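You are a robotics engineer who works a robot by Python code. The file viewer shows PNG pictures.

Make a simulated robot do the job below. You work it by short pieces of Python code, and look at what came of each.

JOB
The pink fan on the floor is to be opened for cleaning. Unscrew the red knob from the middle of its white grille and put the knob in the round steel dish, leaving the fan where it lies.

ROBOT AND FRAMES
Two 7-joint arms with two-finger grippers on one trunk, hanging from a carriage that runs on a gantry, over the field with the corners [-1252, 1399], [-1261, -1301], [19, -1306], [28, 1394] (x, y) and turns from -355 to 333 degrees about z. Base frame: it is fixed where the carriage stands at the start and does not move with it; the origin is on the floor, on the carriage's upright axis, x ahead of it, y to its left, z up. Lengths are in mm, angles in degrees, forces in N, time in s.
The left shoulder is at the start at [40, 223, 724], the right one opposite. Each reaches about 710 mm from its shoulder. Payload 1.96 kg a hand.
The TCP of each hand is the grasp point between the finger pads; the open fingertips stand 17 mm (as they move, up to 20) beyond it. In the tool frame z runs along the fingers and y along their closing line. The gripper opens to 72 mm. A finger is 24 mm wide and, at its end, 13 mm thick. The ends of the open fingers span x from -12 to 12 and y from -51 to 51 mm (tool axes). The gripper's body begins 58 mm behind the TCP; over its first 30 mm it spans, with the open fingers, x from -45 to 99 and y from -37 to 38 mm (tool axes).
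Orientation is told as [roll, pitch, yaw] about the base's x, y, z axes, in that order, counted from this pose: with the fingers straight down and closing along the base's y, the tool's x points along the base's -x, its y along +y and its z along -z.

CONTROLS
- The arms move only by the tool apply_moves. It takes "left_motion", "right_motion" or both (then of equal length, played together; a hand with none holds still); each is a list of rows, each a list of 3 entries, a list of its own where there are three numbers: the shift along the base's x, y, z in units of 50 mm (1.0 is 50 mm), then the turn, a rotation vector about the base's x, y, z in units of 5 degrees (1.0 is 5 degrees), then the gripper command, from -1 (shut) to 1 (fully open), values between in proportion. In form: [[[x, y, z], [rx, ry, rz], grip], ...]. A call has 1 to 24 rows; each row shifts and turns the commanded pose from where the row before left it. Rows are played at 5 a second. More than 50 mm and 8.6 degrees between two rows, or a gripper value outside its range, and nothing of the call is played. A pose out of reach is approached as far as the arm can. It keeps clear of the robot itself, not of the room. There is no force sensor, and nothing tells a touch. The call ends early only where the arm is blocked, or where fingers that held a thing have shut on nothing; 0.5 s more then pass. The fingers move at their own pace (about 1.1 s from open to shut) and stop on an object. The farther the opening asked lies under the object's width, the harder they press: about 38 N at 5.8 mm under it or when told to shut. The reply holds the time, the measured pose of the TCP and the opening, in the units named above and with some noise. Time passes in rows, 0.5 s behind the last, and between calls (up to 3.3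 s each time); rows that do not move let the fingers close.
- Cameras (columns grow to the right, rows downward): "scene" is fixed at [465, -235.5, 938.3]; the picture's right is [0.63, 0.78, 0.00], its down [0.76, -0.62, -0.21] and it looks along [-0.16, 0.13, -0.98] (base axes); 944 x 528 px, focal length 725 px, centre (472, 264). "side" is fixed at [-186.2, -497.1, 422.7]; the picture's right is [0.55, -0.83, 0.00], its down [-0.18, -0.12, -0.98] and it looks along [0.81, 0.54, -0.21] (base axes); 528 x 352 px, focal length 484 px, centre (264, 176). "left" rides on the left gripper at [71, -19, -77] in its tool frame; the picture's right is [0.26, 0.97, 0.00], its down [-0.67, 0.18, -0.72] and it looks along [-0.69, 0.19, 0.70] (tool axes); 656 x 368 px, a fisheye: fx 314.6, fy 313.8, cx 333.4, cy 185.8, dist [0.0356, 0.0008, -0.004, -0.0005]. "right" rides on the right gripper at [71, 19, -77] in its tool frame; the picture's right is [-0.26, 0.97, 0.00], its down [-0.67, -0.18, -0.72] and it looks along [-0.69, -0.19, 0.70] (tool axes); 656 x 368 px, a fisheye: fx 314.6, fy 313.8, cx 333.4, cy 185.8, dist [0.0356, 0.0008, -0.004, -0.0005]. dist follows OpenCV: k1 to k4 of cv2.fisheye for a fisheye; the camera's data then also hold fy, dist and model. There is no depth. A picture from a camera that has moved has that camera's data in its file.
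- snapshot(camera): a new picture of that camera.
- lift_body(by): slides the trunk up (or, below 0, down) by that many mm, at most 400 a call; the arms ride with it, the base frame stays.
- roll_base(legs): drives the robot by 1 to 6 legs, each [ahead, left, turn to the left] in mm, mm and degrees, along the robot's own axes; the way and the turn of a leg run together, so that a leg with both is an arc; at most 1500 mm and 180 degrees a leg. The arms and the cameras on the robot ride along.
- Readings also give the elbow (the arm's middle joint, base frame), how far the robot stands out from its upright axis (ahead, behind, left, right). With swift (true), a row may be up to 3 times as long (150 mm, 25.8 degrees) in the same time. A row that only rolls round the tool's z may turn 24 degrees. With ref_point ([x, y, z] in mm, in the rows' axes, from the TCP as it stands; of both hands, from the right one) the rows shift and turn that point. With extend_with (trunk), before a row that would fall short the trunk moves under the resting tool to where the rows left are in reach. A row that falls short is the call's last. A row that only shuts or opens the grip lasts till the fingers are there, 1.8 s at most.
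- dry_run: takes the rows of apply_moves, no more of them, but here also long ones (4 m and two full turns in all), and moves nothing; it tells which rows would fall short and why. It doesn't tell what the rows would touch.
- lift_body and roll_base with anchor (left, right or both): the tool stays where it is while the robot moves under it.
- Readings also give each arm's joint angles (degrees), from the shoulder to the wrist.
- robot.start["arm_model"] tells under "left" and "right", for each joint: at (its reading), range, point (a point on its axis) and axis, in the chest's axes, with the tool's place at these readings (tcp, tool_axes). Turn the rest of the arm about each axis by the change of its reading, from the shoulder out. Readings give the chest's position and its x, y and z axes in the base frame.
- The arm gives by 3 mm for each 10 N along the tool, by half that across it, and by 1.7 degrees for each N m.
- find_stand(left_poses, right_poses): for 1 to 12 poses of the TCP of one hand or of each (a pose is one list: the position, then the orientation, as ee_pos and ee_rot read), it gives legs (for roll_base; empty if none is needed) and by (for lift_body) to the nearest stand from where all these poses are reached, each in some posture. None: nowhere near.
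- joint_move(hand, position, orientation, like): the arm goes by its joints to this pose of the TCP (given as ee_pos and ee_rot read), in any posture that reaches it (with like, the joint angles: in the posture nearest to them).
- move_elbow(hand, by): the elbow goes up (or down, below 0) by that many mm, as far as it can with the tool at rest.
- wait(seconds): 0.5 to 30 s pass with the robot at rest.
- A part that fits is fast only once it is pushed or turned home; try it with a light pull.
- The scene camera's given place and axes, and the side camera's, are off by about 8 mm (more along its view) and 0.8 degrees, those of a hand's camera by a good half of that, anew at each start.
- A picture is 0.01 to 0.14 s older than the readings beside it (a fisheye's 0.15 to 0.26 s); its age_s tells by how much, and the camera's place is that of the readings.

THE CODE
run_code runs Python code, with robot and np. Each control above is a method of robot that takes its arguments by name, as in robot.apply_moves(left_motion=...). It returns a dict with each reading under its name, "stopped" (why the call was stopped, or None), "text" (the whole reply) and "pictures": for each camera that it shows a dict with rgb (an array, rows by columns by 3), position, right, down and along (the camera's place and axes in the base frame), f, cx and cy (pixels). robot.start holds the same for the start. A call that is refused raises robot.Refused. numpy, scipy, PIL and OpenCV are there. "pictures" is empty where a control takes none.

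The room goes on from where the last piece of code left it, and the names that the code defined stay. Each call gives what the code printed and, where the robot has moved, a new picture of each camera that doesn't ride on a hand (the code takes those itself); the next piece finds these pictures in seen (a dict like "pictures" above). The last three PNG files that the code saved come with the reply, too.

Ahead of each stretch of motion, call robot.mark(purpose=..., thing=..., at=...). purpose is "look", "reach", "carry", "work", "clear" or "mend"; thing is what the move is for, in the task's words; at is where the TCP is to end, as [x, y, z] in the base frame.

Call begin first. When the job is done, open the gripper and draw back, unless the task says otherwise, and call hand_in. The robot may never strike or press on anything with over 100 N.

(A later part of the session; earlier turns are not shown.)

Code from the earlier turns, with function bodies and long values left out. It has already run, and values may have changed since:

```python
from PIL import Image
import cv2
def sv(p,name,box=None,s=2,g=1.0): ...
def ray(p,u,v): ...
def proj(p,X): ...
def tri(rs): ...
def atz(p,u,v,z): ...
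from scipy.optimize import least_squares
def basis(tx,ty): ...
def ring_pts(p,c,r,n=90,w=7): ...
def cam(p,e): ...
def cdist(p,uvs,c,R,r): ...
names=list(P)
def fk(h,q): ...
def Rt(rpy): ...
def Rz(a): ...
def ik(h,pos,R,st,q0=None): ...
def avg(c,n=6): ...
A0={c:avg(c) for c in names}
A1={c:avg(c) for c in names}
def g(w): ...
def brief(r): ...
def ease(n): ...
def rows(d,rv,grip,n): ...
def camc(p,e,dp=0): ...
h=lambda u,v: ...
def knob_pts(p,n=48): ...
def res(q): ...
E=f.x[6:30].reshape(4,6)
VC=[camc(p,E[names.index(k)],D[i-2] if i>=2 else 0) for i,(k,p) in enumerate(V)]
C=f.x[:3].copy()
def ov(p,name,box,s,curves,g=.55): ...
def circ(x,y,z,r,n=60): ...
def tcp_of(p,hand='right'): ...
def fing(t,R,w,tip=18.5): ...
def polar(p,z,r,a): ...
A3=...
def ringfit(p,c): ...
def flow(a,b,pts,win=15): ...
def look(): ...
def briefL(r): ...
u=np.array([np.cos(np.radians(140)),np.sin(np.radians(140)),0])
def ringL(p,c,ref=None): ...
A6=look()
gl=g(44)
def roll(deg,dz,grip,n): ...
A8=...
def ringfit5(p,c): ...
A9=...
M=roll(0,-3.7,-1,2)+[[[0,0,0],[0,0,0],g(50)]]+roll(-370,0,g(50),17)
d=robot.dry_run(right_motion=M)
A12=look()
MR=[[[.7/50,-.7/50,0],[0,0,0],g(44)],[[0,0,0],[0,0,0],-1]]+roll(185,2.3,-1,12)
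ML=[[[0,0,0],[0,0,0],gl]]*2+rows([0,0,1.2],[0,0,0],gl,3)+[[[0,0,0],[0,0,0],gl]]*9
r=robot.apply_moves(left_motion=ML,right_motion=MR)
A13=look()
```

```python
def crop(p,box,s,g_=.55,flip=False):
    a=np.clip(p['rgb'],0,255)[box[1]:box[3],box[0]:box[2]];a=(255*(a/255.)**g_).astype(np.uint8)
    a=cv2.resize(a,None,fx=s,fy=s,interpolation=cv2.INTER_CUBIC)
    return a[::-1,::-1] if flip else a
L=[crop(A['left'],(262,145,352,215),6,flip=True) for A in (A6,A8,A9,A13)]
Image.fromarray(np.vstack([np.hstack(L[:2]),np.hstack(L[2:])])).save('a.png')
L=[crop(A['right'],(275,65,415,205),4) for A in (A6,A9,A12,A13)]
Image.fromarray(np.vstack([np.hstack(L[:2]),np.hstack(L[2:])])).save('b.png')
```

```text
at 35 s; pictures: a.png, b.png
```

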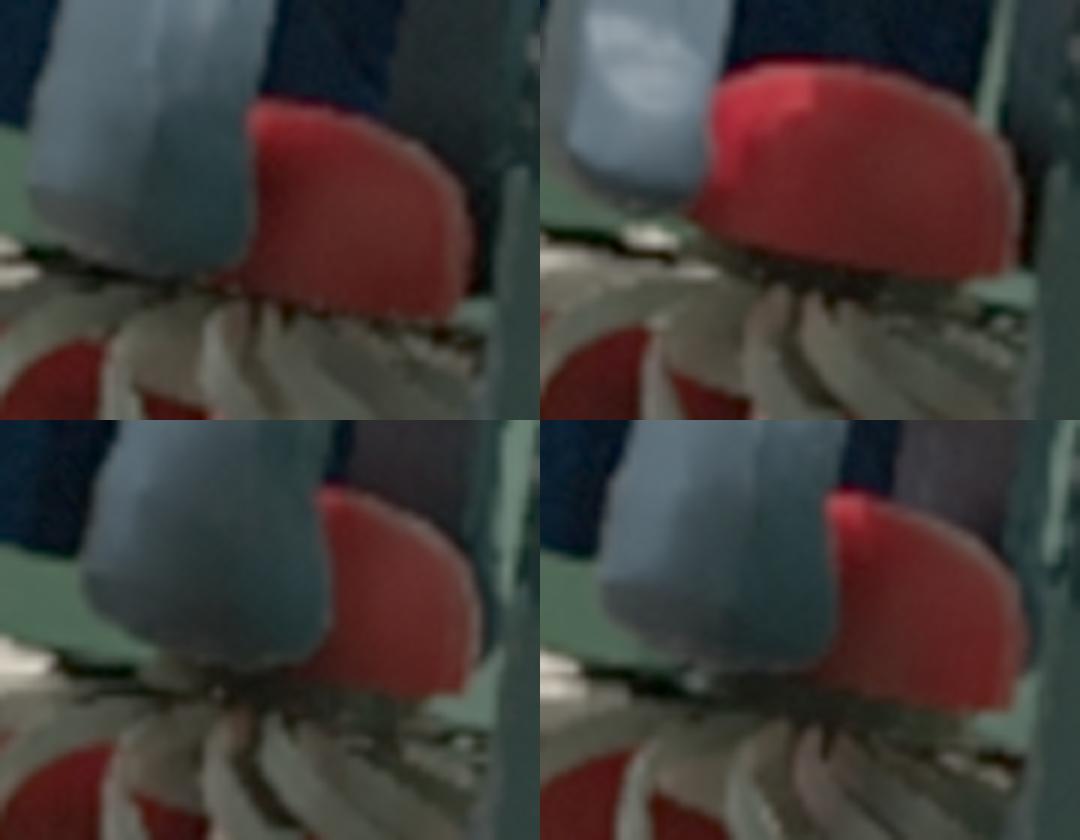

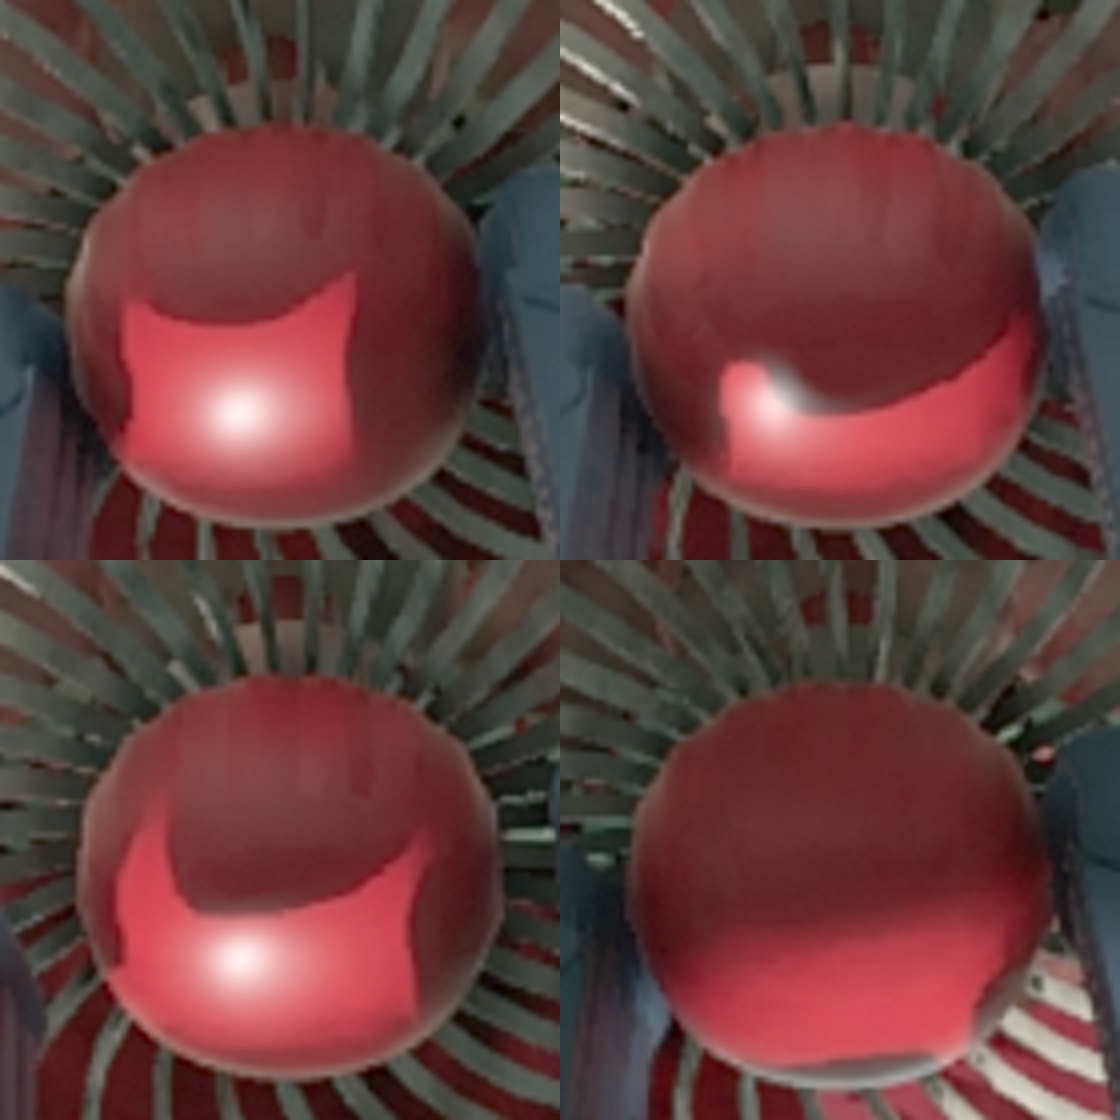

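```python
def fanpose(A,f1,f2):
    pc=camc(A['scene'],E[0]);a=atz(pc,*f1,130);b=atz(pc,*f2,130);d=a-b
    return (a+b)/2,np.degrees(np.arctan2(d[1],d[0]))
print(fanpose(A0,(632,391),(526,483)),fanpose(A13,(636,379),(540,484)))
ctr=np.array([434.9,-160,0]);pl=np.array([356.5,-90.8,0])
ML=rows([0,0,-2.4],[0,0,0],gl,2)
prev=pl.copy();acc=0
for w in ease(6):
    acc+=w;nx=ctr+Rz(-7.5*acc)@(pl-ctr)
    ML.append([[float(x) for x in (nx-prev)/50],[0,0,-7.5*w/5],gl]);prev=nx
MR=[[[0,0,0],[0,0,0],-1]]*2+roll(45,2.4,-1,6)
d=robot.dry_run(left_motion=ML,right_motion=MR);print(d['text'])
if 'every row' in d['text']:
    robot.mark(purpose='work',thing='red knob',at=[435,-160,179.5])
    r=robot.apply_moves(left_motion=ML,right_motion=MR);brief(r);briefL(r)
    A14=look();print(ringfit5(A14['right'],C))
    ov(camc(A14['left'],E[2]),'c.png',(160,40,480,220),4,[])
```

```text
(array([ 552.99, -158.43,  130.  ]), np.float64(89.80644733420294)) (array([ 554.73, -146.97,  130.  ]), np.float64(96.17433813973835))
every row is in reach
t 36.7 pos [435.0, -158.7, 179.6] rot [0.0, -0.1, 71.9] w 39.2 q [80.0, 2.8, 16.6, 69.1, 15.9, -9.9, -57.5] chest [20.1, -137.9, 680.9] stopped None
L pos [363.7, -81.5, 156.4] rot [0.2, -43.3, -47.8] w 44.0 q [55.9, -15.0, 15.1, 44.2, -19.4, 5.9, -69.2] elbow [174.6, 89.5, 516.0]
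tcp [ 435.06 -159.58  180.59] ring (array([ 435.57, -160.18,  144.17]), 71, np.float64(0.3925775151448698)) tcp-ring [-0.51  0.6  36.42]
scene flow [ 25.85 -42.59  -0.55   2.87  -0.79   3.53  -0.81   2.41]
side flow [ 2.23  1.59  2.31  0.83 -6.35  4.79  1.85 -2.21]
(array([ 1.  , -0.38, 36.09]), array([ 434.65, -159.58,  144.48,   -0.6 ,   -0.94]), np.float64(0.16971810307135746))
at 37 s; pictures: scene, side, a.png, b.png, c.png
```

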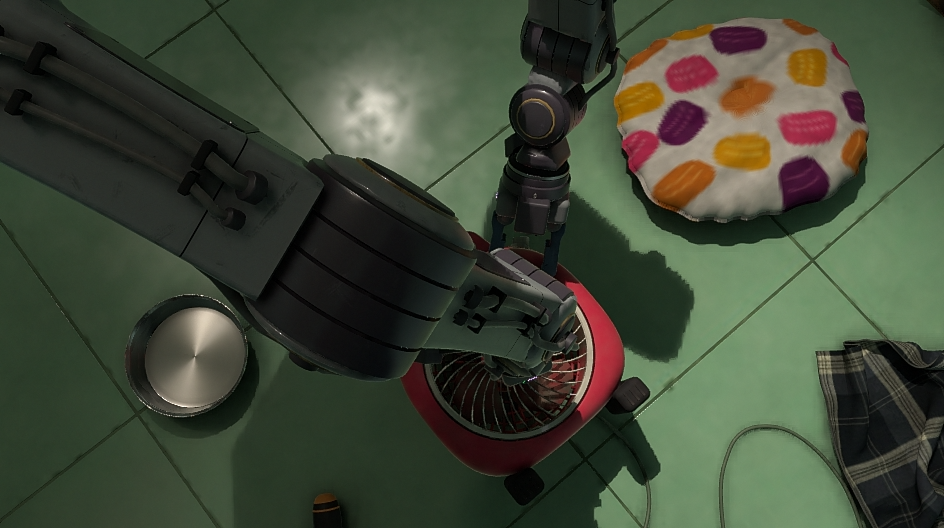

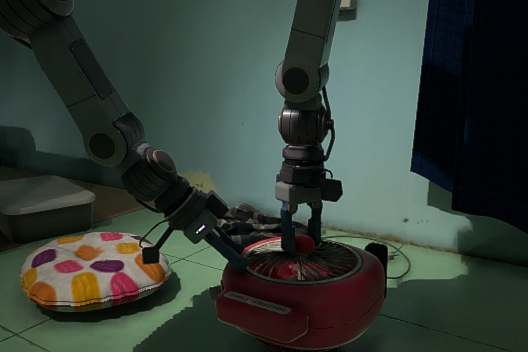

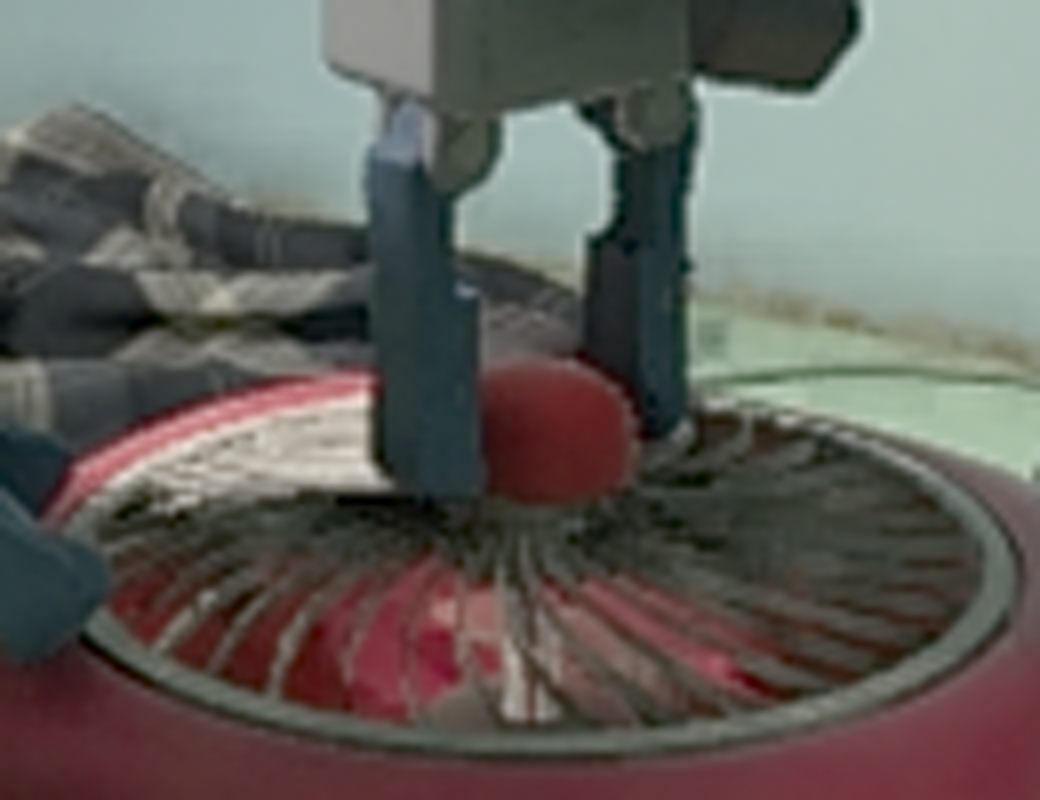

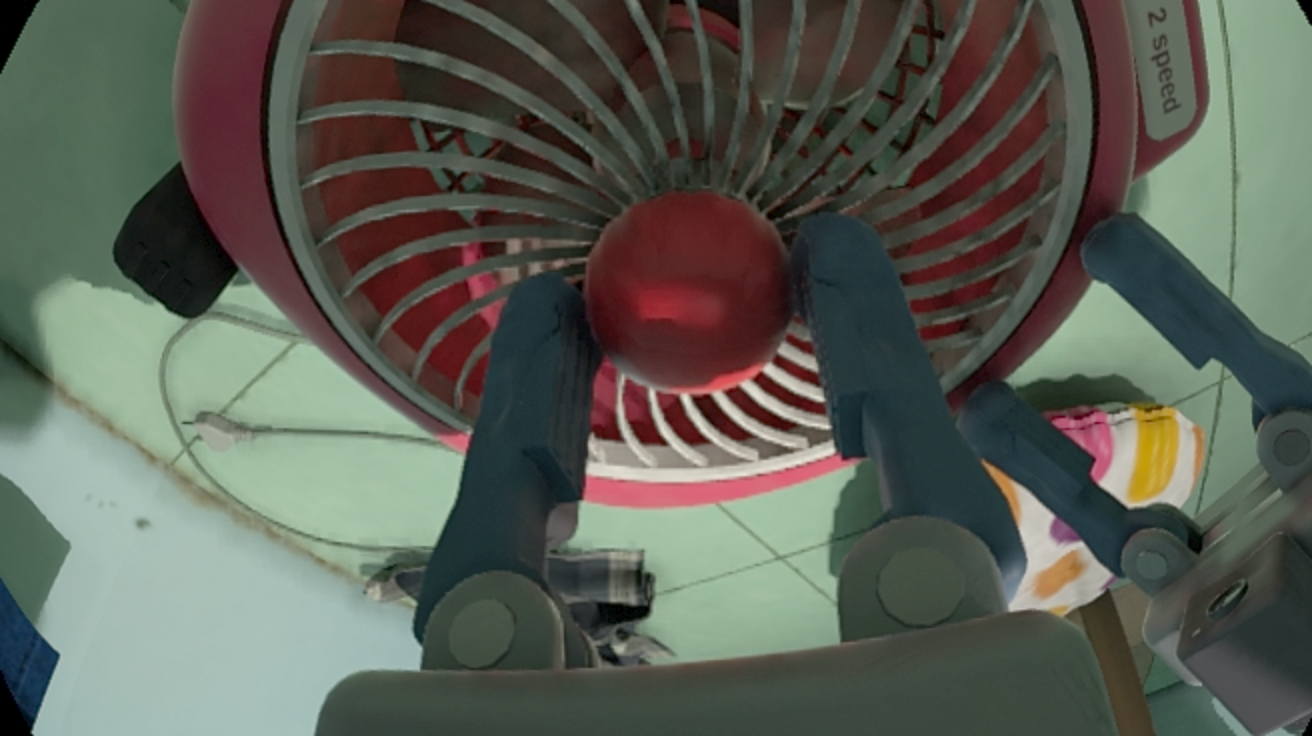

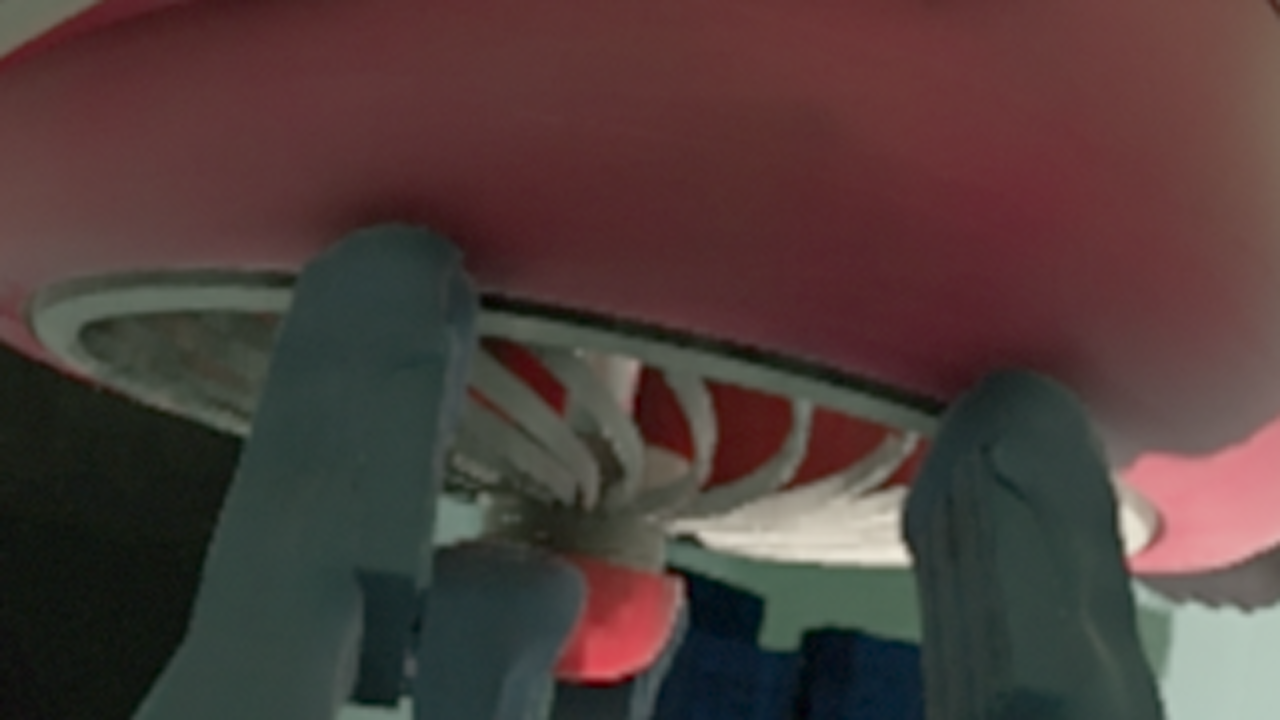

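```python
robot.mark(purpose='carry',thing='red knob',at=[435,-159.5,201])
r=robot.apply_moves(right_motion=[[[0,0,z/50],[0,0,0],-1] for z in (2,3,4,6,6)]);brief(r)
A15=look();print(ringfit5(A15['right'],C))
pc=camc(A8['scene'],E[0])
print('bottom centre',atz(pc,195.5,357,2),'rim',[atz(pc,186.5,355.5,z) for z in (25,30,35,40)])
Dc=atz(pc,195.5,357,2)
cv=[(circ(Dc[0],Dc[1],2,65),(0,255,0)),(circ(Dc[0],Dc[1],35,76),(255,255,0))]
ov(pc,'a.png',(110,280,270,430),5,cv)
ov(camc(A3['right'],E[3]),'b.png',(480,160,620,290),6,cv)
ov(camc(A15['left'],E[2]),'c.png',(160,60,480,260),4,[])
```

```text
t 38.1 pos [434.2, -157.9, 199.4] rot [-0.1, -0.1, 71.9] w 39.2 q [84.9, 3.6, 16.9, 75.3, 16.7, -8.7, -56.7] chest [20.1, -138.3, 680.9] stopped None
tcp [ 434.25 -159.55  200.28] ring (array([ 435.08, -159.85,  145.9 ]), 58, np.float64(0.2957950010001604)) tcp-ring [-0.83  0.3  54.37]
scene flow [-21.12 -24.55  -0.55   2.29  -0.24   3.42  -0.53   2.75]
side flow [ 2.11  1.42  2.29  0.56 -6.45  4.98  1.7  -2.3 ]
(array([ 0.41, -0.67, 54.06]), array([ 434.53, -159.35,  146.21,   -0.51,   -0.73]), np.float64(0.14297334997275854))
bottom centre [ 180.4  -458.34    2.  ] rim [array([ 178.7 , -460.45,   25.  ]), array([ 180.27, -459.23,   30.  ]), array([ 181.83, -458.01,   35.  ]), array([ 183.39, -456.78,   40.  ])]
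at 38 s; pictures: scene, side, a.png, b.png, c.png
```

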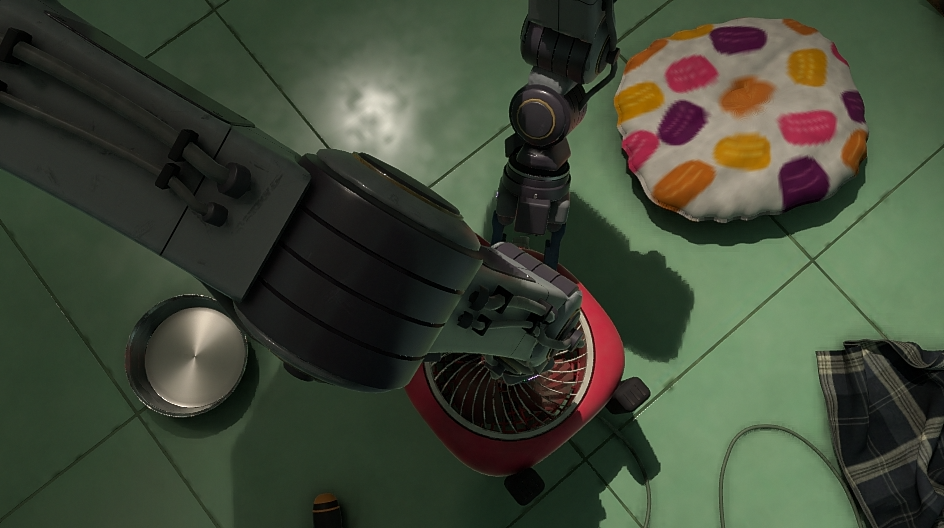

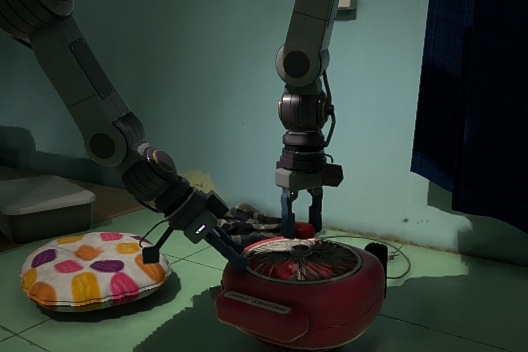

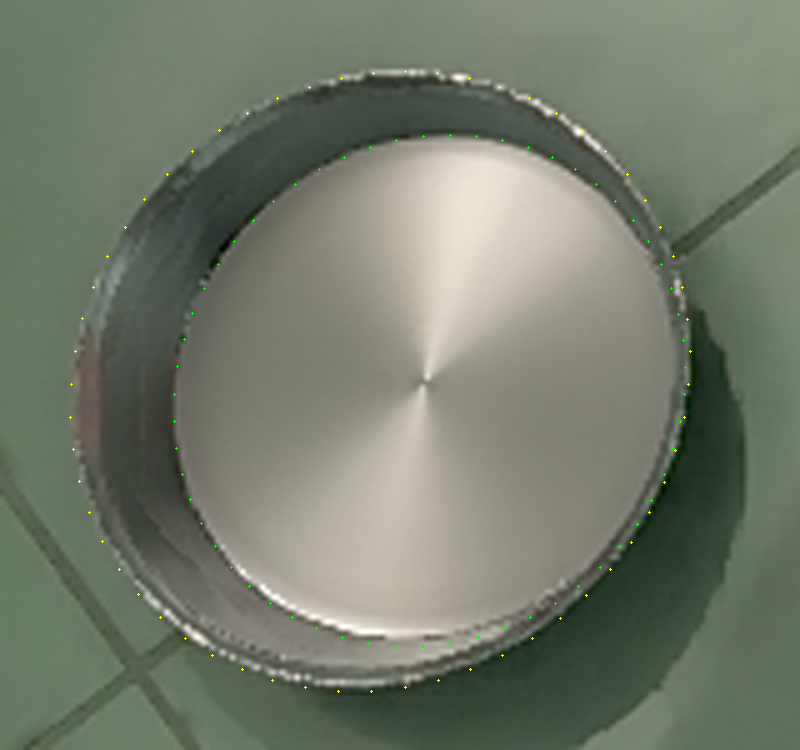

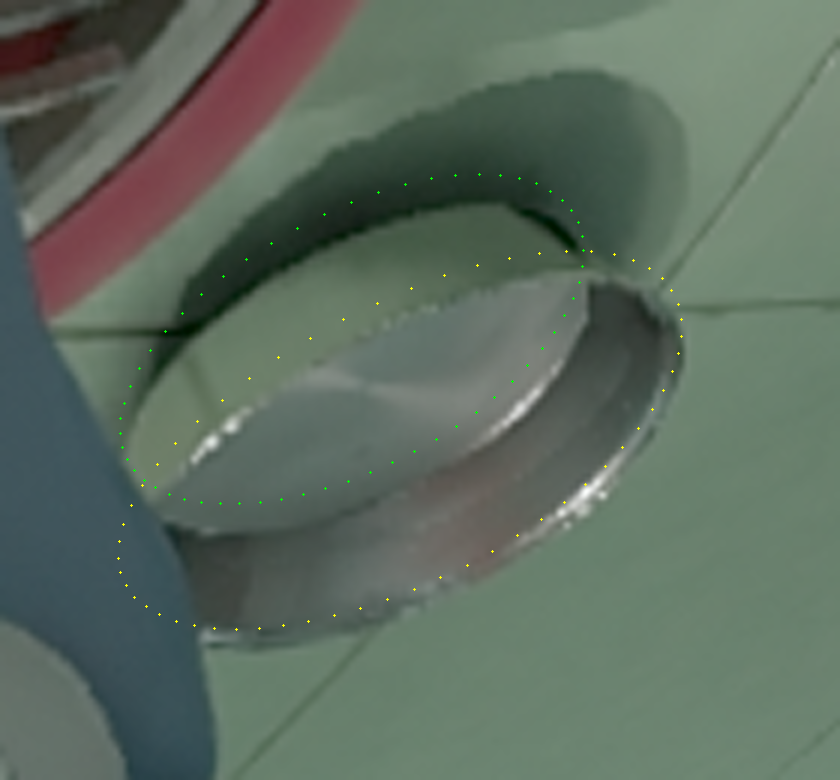

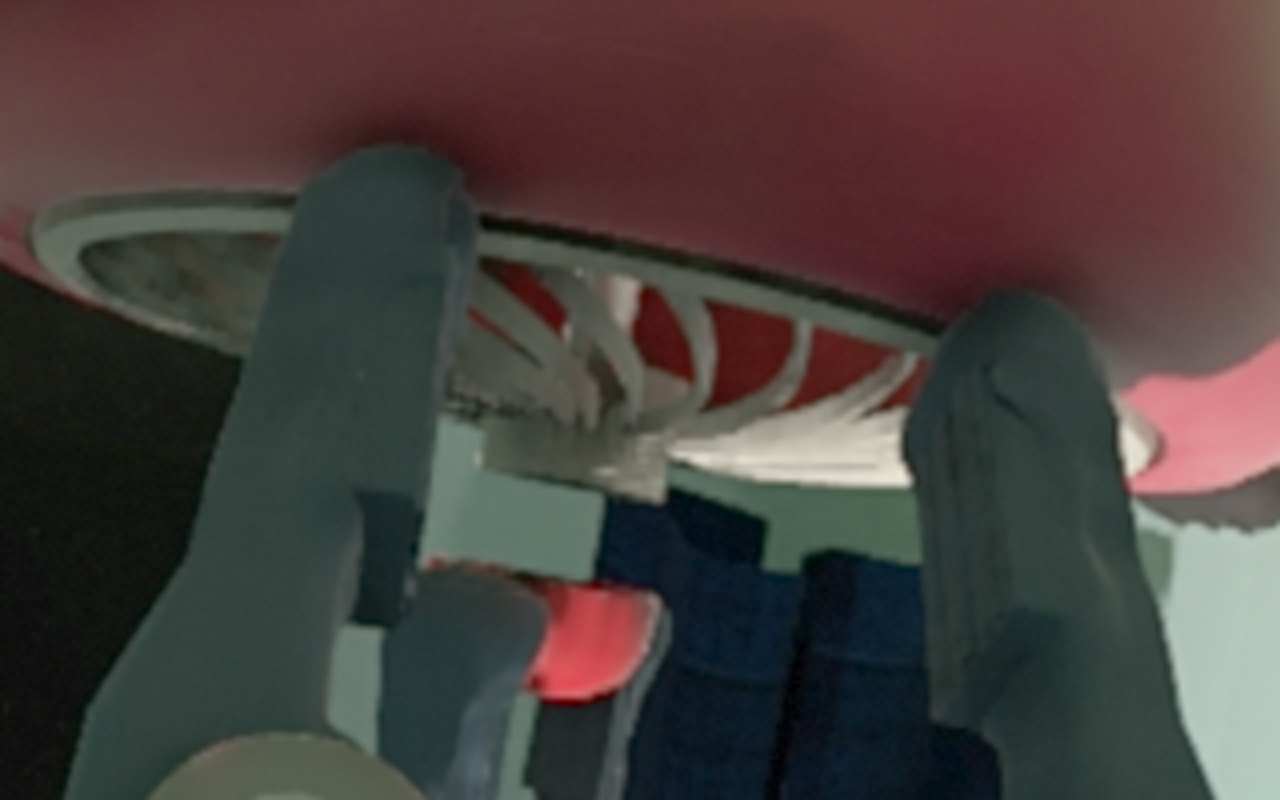

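```python
B=np.array([[434.4,-159,200],[300,-318,208],[177,-463,190],[177,-463,45.]])
tt=np.linspace(0,1,400)[:,None]
cu=(1-tt)**3*B[0]+3*(1-tt)**2*tt*B[1]+3*(1-tt)*tt**2*B[2]+tt**3*B[3]
s=np.r_[0,np.cumsum(np.linalg.norm(np.diff(cu,axis=0),axis=1))]
w=np.array([.3,.6,.9]+[1]*10+[.8,.6,.35]);sk=np.r_[0,np.cumsum(w)]/w.sum()*s[-1]
pp=np.c_[[np.interp(sk,s,cu[:,i]) for i in range(3)]].T
MR=[[[float(x) for x in d_/50],[0,0,0],-1] for d_ in np.diff(pp,axis=0)]
u2=Rz(-7.5)@u
ML=rows(-2*u2+[0,0,6],[0,0,0],gl,3)+rows(60*u2+[0,0,95],[0,0,0],gl,7)
ML+=[[[0,0,0],[0,0,0],gl]]*(len(MR)-len(ML))
d=robot.dry_run(left_motion=ML+[ML[-1]],right_motion=MR+[[[0,0,-.5],[0,0,0],-1]]);print(d['text'])
if 'every row' in d['text']:
    robot.mark(purpose='carry',thing='red knob',at=[177,-463,22])
    r=robot.apply_moves(left_motion=ML,right_motion=MR);brief(r);briefL(r)
    A16={c:avg(c,5) for c in names};print(tcp_of(A16['right'])[0])
    ov(camc(A16['right'],E[3]),'b.png',(0,0,656,368),2,[(circ(177,-463,2,65,120),(0,255,0)),(circ(177,-463,33,75,120),(255,255,0))])
    sv(A16['left'],'c.png',g=.6)
```

```text
every row is in reach
t 41.7 pos [176.6, -465.3, 45.6] rot [-0.1, 0.1, 71.8] w 39.2 q [29.6, 26.4, 5.2, 61.7, -22.0, 25.9, -77.5] chest [19.1, -136.9, 680.0] stopped None
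L pos [326.0, -38.8, 257.5] rot [0.1, -43.2, -47.7] w 44.0 q [85.3, -6.3, 15.7, 92.1, -25.3, 22.8, -74.8] elbow [219.4, 150.3, 632.2]
[ 175.5  -466.57   45.96]
at 42 s; pictures: scene, side, b.png, c.png
```

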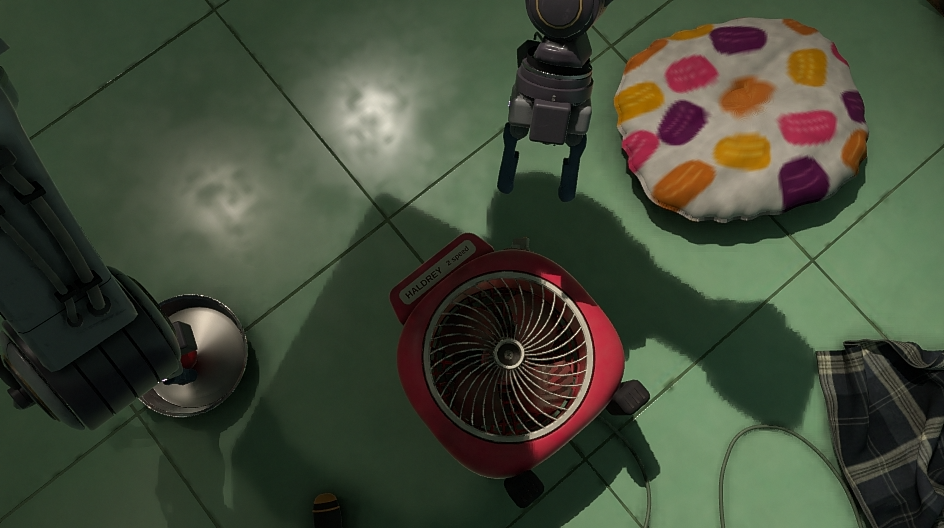

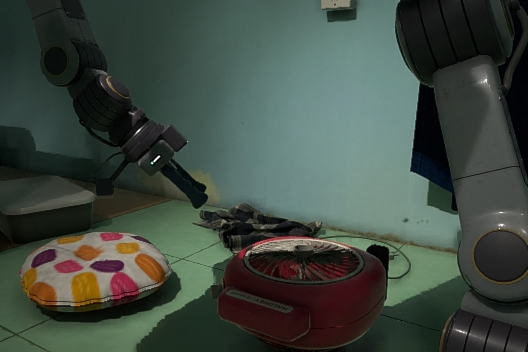

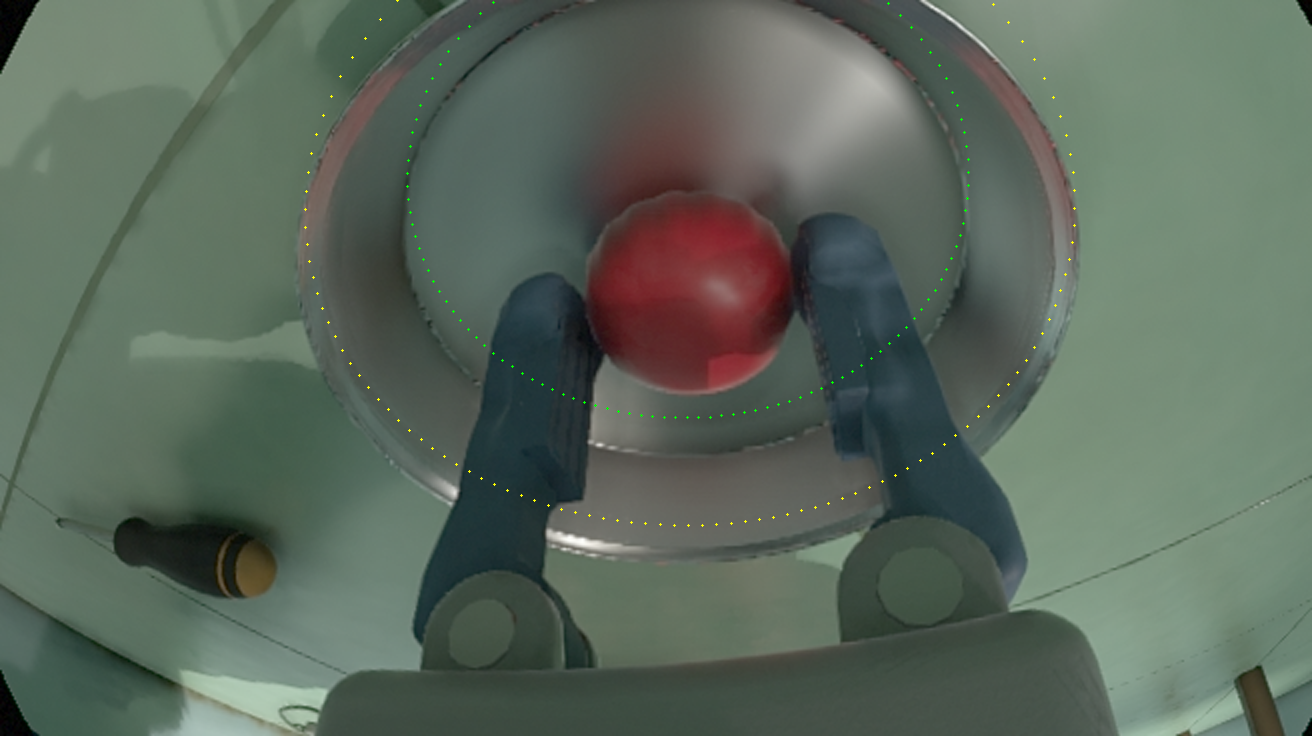

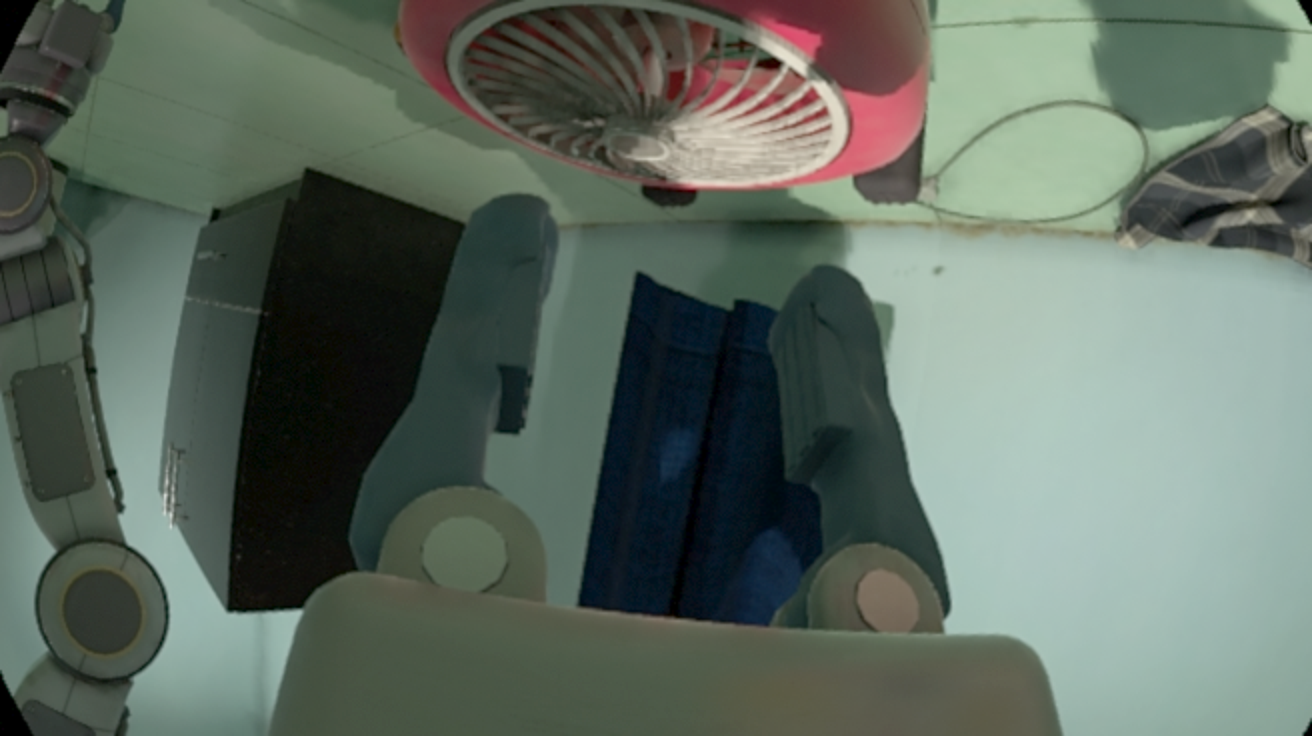

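```python
def un(pts,box,s):return (np.array(pts,float)+.5)/s-.5+box
b16=un([(405,230),(413,160),(445,95),(500,43),(560,9),(840,17),(900,66),(945,130),(967,210),(961,280),(935,335),(790,438),(700,454),(610,446),(470,378),(425,312)],(0,0),2)
r16=un([(298,250),(312,160),(350,92),(410,33),(960,20),(1020,80),(1062,150),(1079,240),(1060,350),(1000,440),(850,534),(700,561),(560,547),(400,472),(325,375)],(0,0),2)
bs=un([(175,400),(190,310),(240,230),(320,168),(440,134),(550,158),(620,208),(660,270),(200,520),(260,590),(340,630)],(110,280),5)
rs_=un([(75,400),(100,275),(180,160),(300,88),(410,69),(530,95),(630,175),(688,320),(670,465),(590,585),(480,660),(340,688),(200,645),(105,535)],(110,280),5)
b3=un([(588,300),(565,355),(520,415),(440,472),(350,512),(250,533),(190,531)],(480,160),6)
r3=un([(684,345),(660,420),(600,500),(500,565),(400,615),(260,645),(160,485),(230,420),(330,357),(450,298),(570,269),(650,290)],(480,160),6)
cams=[camc(A16['right'],E[3]),camc(A8['scene'],E[0]),camc(A3['right'],E[3])]
for nm,S,z0,r0 in(('bottom',[b16,bs,b3],5,65),('rim',[r16,rs_,r3],35,75)):
    for idx in([0,1,2],[0,1],[0,2]):
        f=least_squares(lambda q:np.concatenate([cdist(cams[i],S[i],q[:3],np.eye(3),q[3]) for i in idx]),[180,-458,z0,r0])
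        print(nm,idx,f.x,np.std(f.fun))
# floor check: screwdriver tip / handle
print(tri([ray(cams[0],*h(58,522)),ray(VC[3],*h(475,275)),ray(VC[6],*h(1258,229)),ray(VC[5],*h(278,95))]))
```

```text
bottom [0, 1, 2] [ 181.52 -457.05   10.97   64.22] 0.856389445830855
bottom [0, 1] [ 181.75 -456.75   10.32   64.51] 0.7892232221765726
bottom [0, 2] [ 181.   -457.93   12.21   63.52] 0.8158191373956085
rim [0, 1, 2] [ 181.31 -457.17   40.66   75.65] 0.7351854998734885
rim [0, 1] [ 181.46 -456.97   40.34   75.89] 0.744496633021923
rim [0, 2] [ 181.13 -457.53   40.96   75.36] 0.6871596638245866
(array([ 566.14, -521.65,   10.04]), [array([-0.2,  1.2, -0.5]), array([ 0.4, -0.9,  0.7]), array([ 0.5,  0.3, -0.3]), array([-0.7, -0.6,  0.1])])
at 42 s; pictures: none, as the robot has not moved
```

```python
print('floor crossing',tri([ray(cams[1],137,414),ray(cams[2],*un([(648,314)],(480,160),6)[0])]))
robot.mark(purpose='carry',thing='red knob',at=[180,-459,29])
r=robot.apply_moves(right_motion=[[[4*k/50,6.5*k/50,-16.5*k/50],[0,0,0],-1] for k in (.35,.3,.2,.15)]);brief(r)
A17={c:avg(c,5) for c in ('scene','right')};print(tcp_of(A17['right'])[0])
cv=[(circ(181.5,-457,11,64.2,120),(0,255,0)),(circ(181.3,-457.2,40.7,75.6,120),(255,255,0))]
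ov(camc(A17['right'],E[3]),'b.png',(0,0,656,368),2,cv)
ov(camc(A17['scene'],E[0]),'a.png',(110,280,270,430),5,[])
```

```text
floor crossing (array([ 191.71, -555.53,    2.22]), [array([-0.4,  0.3,  0. ]), array([ 0.4, -0.3, -0. ])])
t 42.7 pos [180.5, -459.8, 35.2] rot [0.0, 0.2, 71.8] w 39.2 q [27.3, 24.8, 6.7, 56.4, -20.0, 23.1, -75.2] chest [18.3, -137.5, 681.2] stopped None
[ 178.89 -459.76   33.62]
at 43 s; pictures: scene, side, b.png, a.png
```

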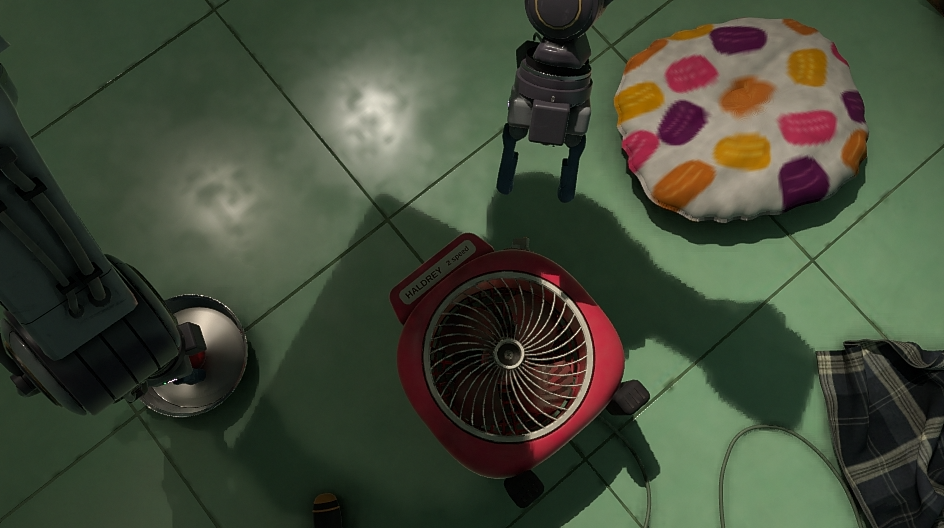

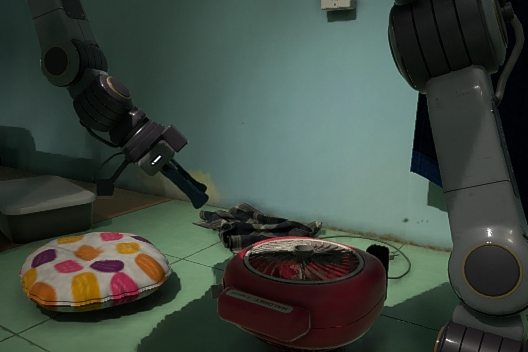

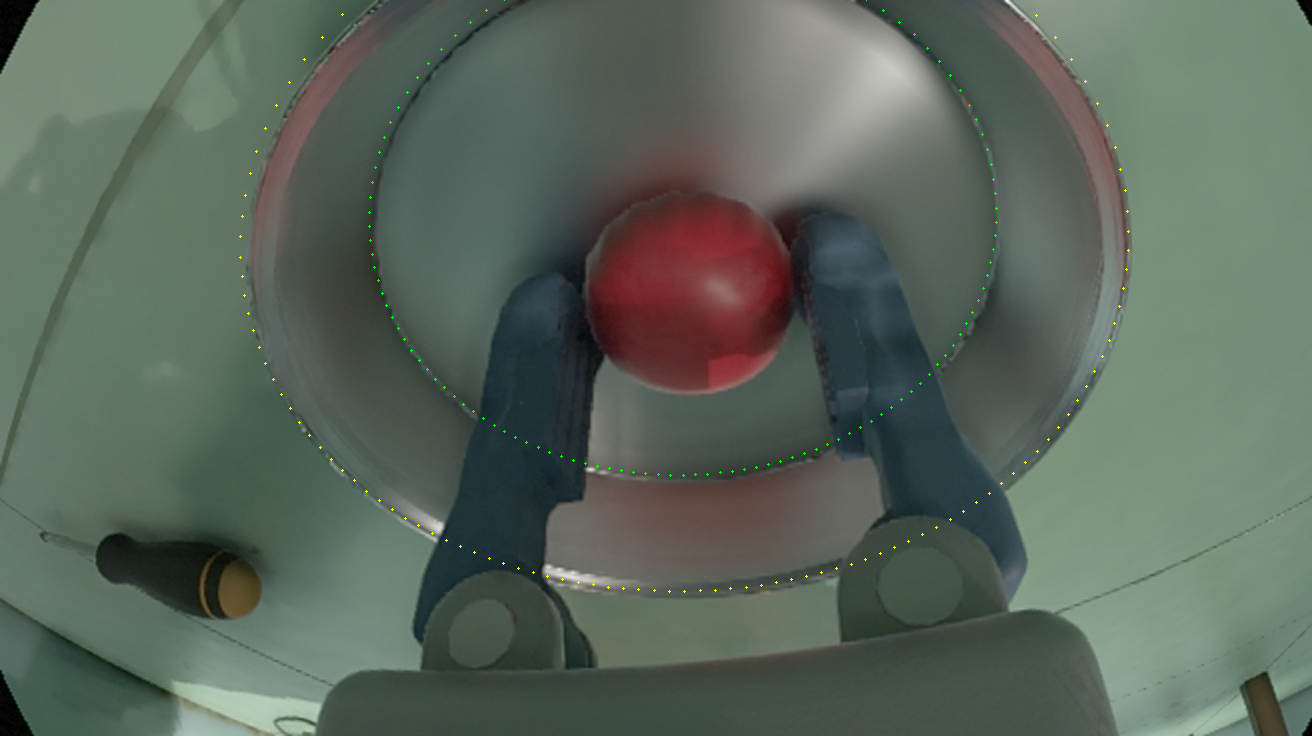

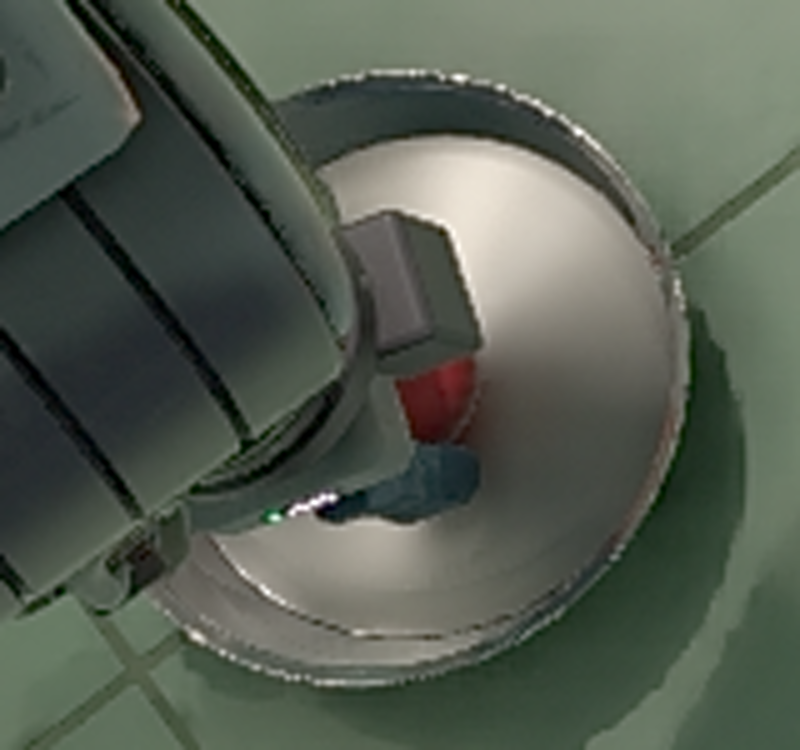

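```python
robot.mark(purpose='clear',thing='red knob',at=[180,-440,190])
M=[[[0,0,4/50],[0,0,0],-1],[[0,0,0],[0,0,0],g(58)]]+[[[0,0,z/50],[0,0,0],g(58)] for z in (8,17,25)]+[[[0,y/50,z/50],[0,0,0],1] for y,z in ((4,30),(6,30),(6,28),(4,17))]
ML=[[[0,0,0],[0,0,0],gl]]*2+[[[0,0,0],[0,0,0],1]]*(len(M)-2)
d=robot.dry_run(right_motion=M,left_motion=ML);print(d['text'])
if 'every row' in d['text']:
    r=robot.apply_moves(right_motion=M,left_motion=ML);brief(r);briefL(r)
    A18={c:avg(c,4) for c in names}
    sv(A18['right'],'b.png',g=.6)
    Image.fromarray(np.hstack([crop(A['scene'],(380,210,670,520),2.4) for A in (A0,A18)])).save('a.png')
    Image.fromarray(np.vstack([crop(A['side'],(190,220,430,352),4) for A in (A1,A18)])).save('c.png')
    pc=camc(A18['scene'],E[0]);print(atz(pc,509,356,142)-atz(pc,510,351,142),fanpose(A18,(630,398),(524,488)))
```

```text
every row is in reach
t 45.4 pos [181.2, -438.6, 186.8] rot [-0.1, -0.1, 71.8] w 71.8 q [60.5, 34.1, -11.0, 111.6, -36.4, 42.5, -100.7] chest [20.0, -137.2, 680.3] stopped None
L pos [326.5, -38.5, 257.4] rot [0.2, -43.2, -47.7] w 72.1 q [85.4, -6.3, 15.8, 92.2, -25.4, 22.9, -74.8] elbow [219.4, 150.3, 632.2]
[ 3.44 -4.34  0.  ] (array([ 556.35, -164.29,  130.  ]), np.float64(89.17185408031135))
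at 45 s; pictures: scene, side, b.png, a.png, c.png
```

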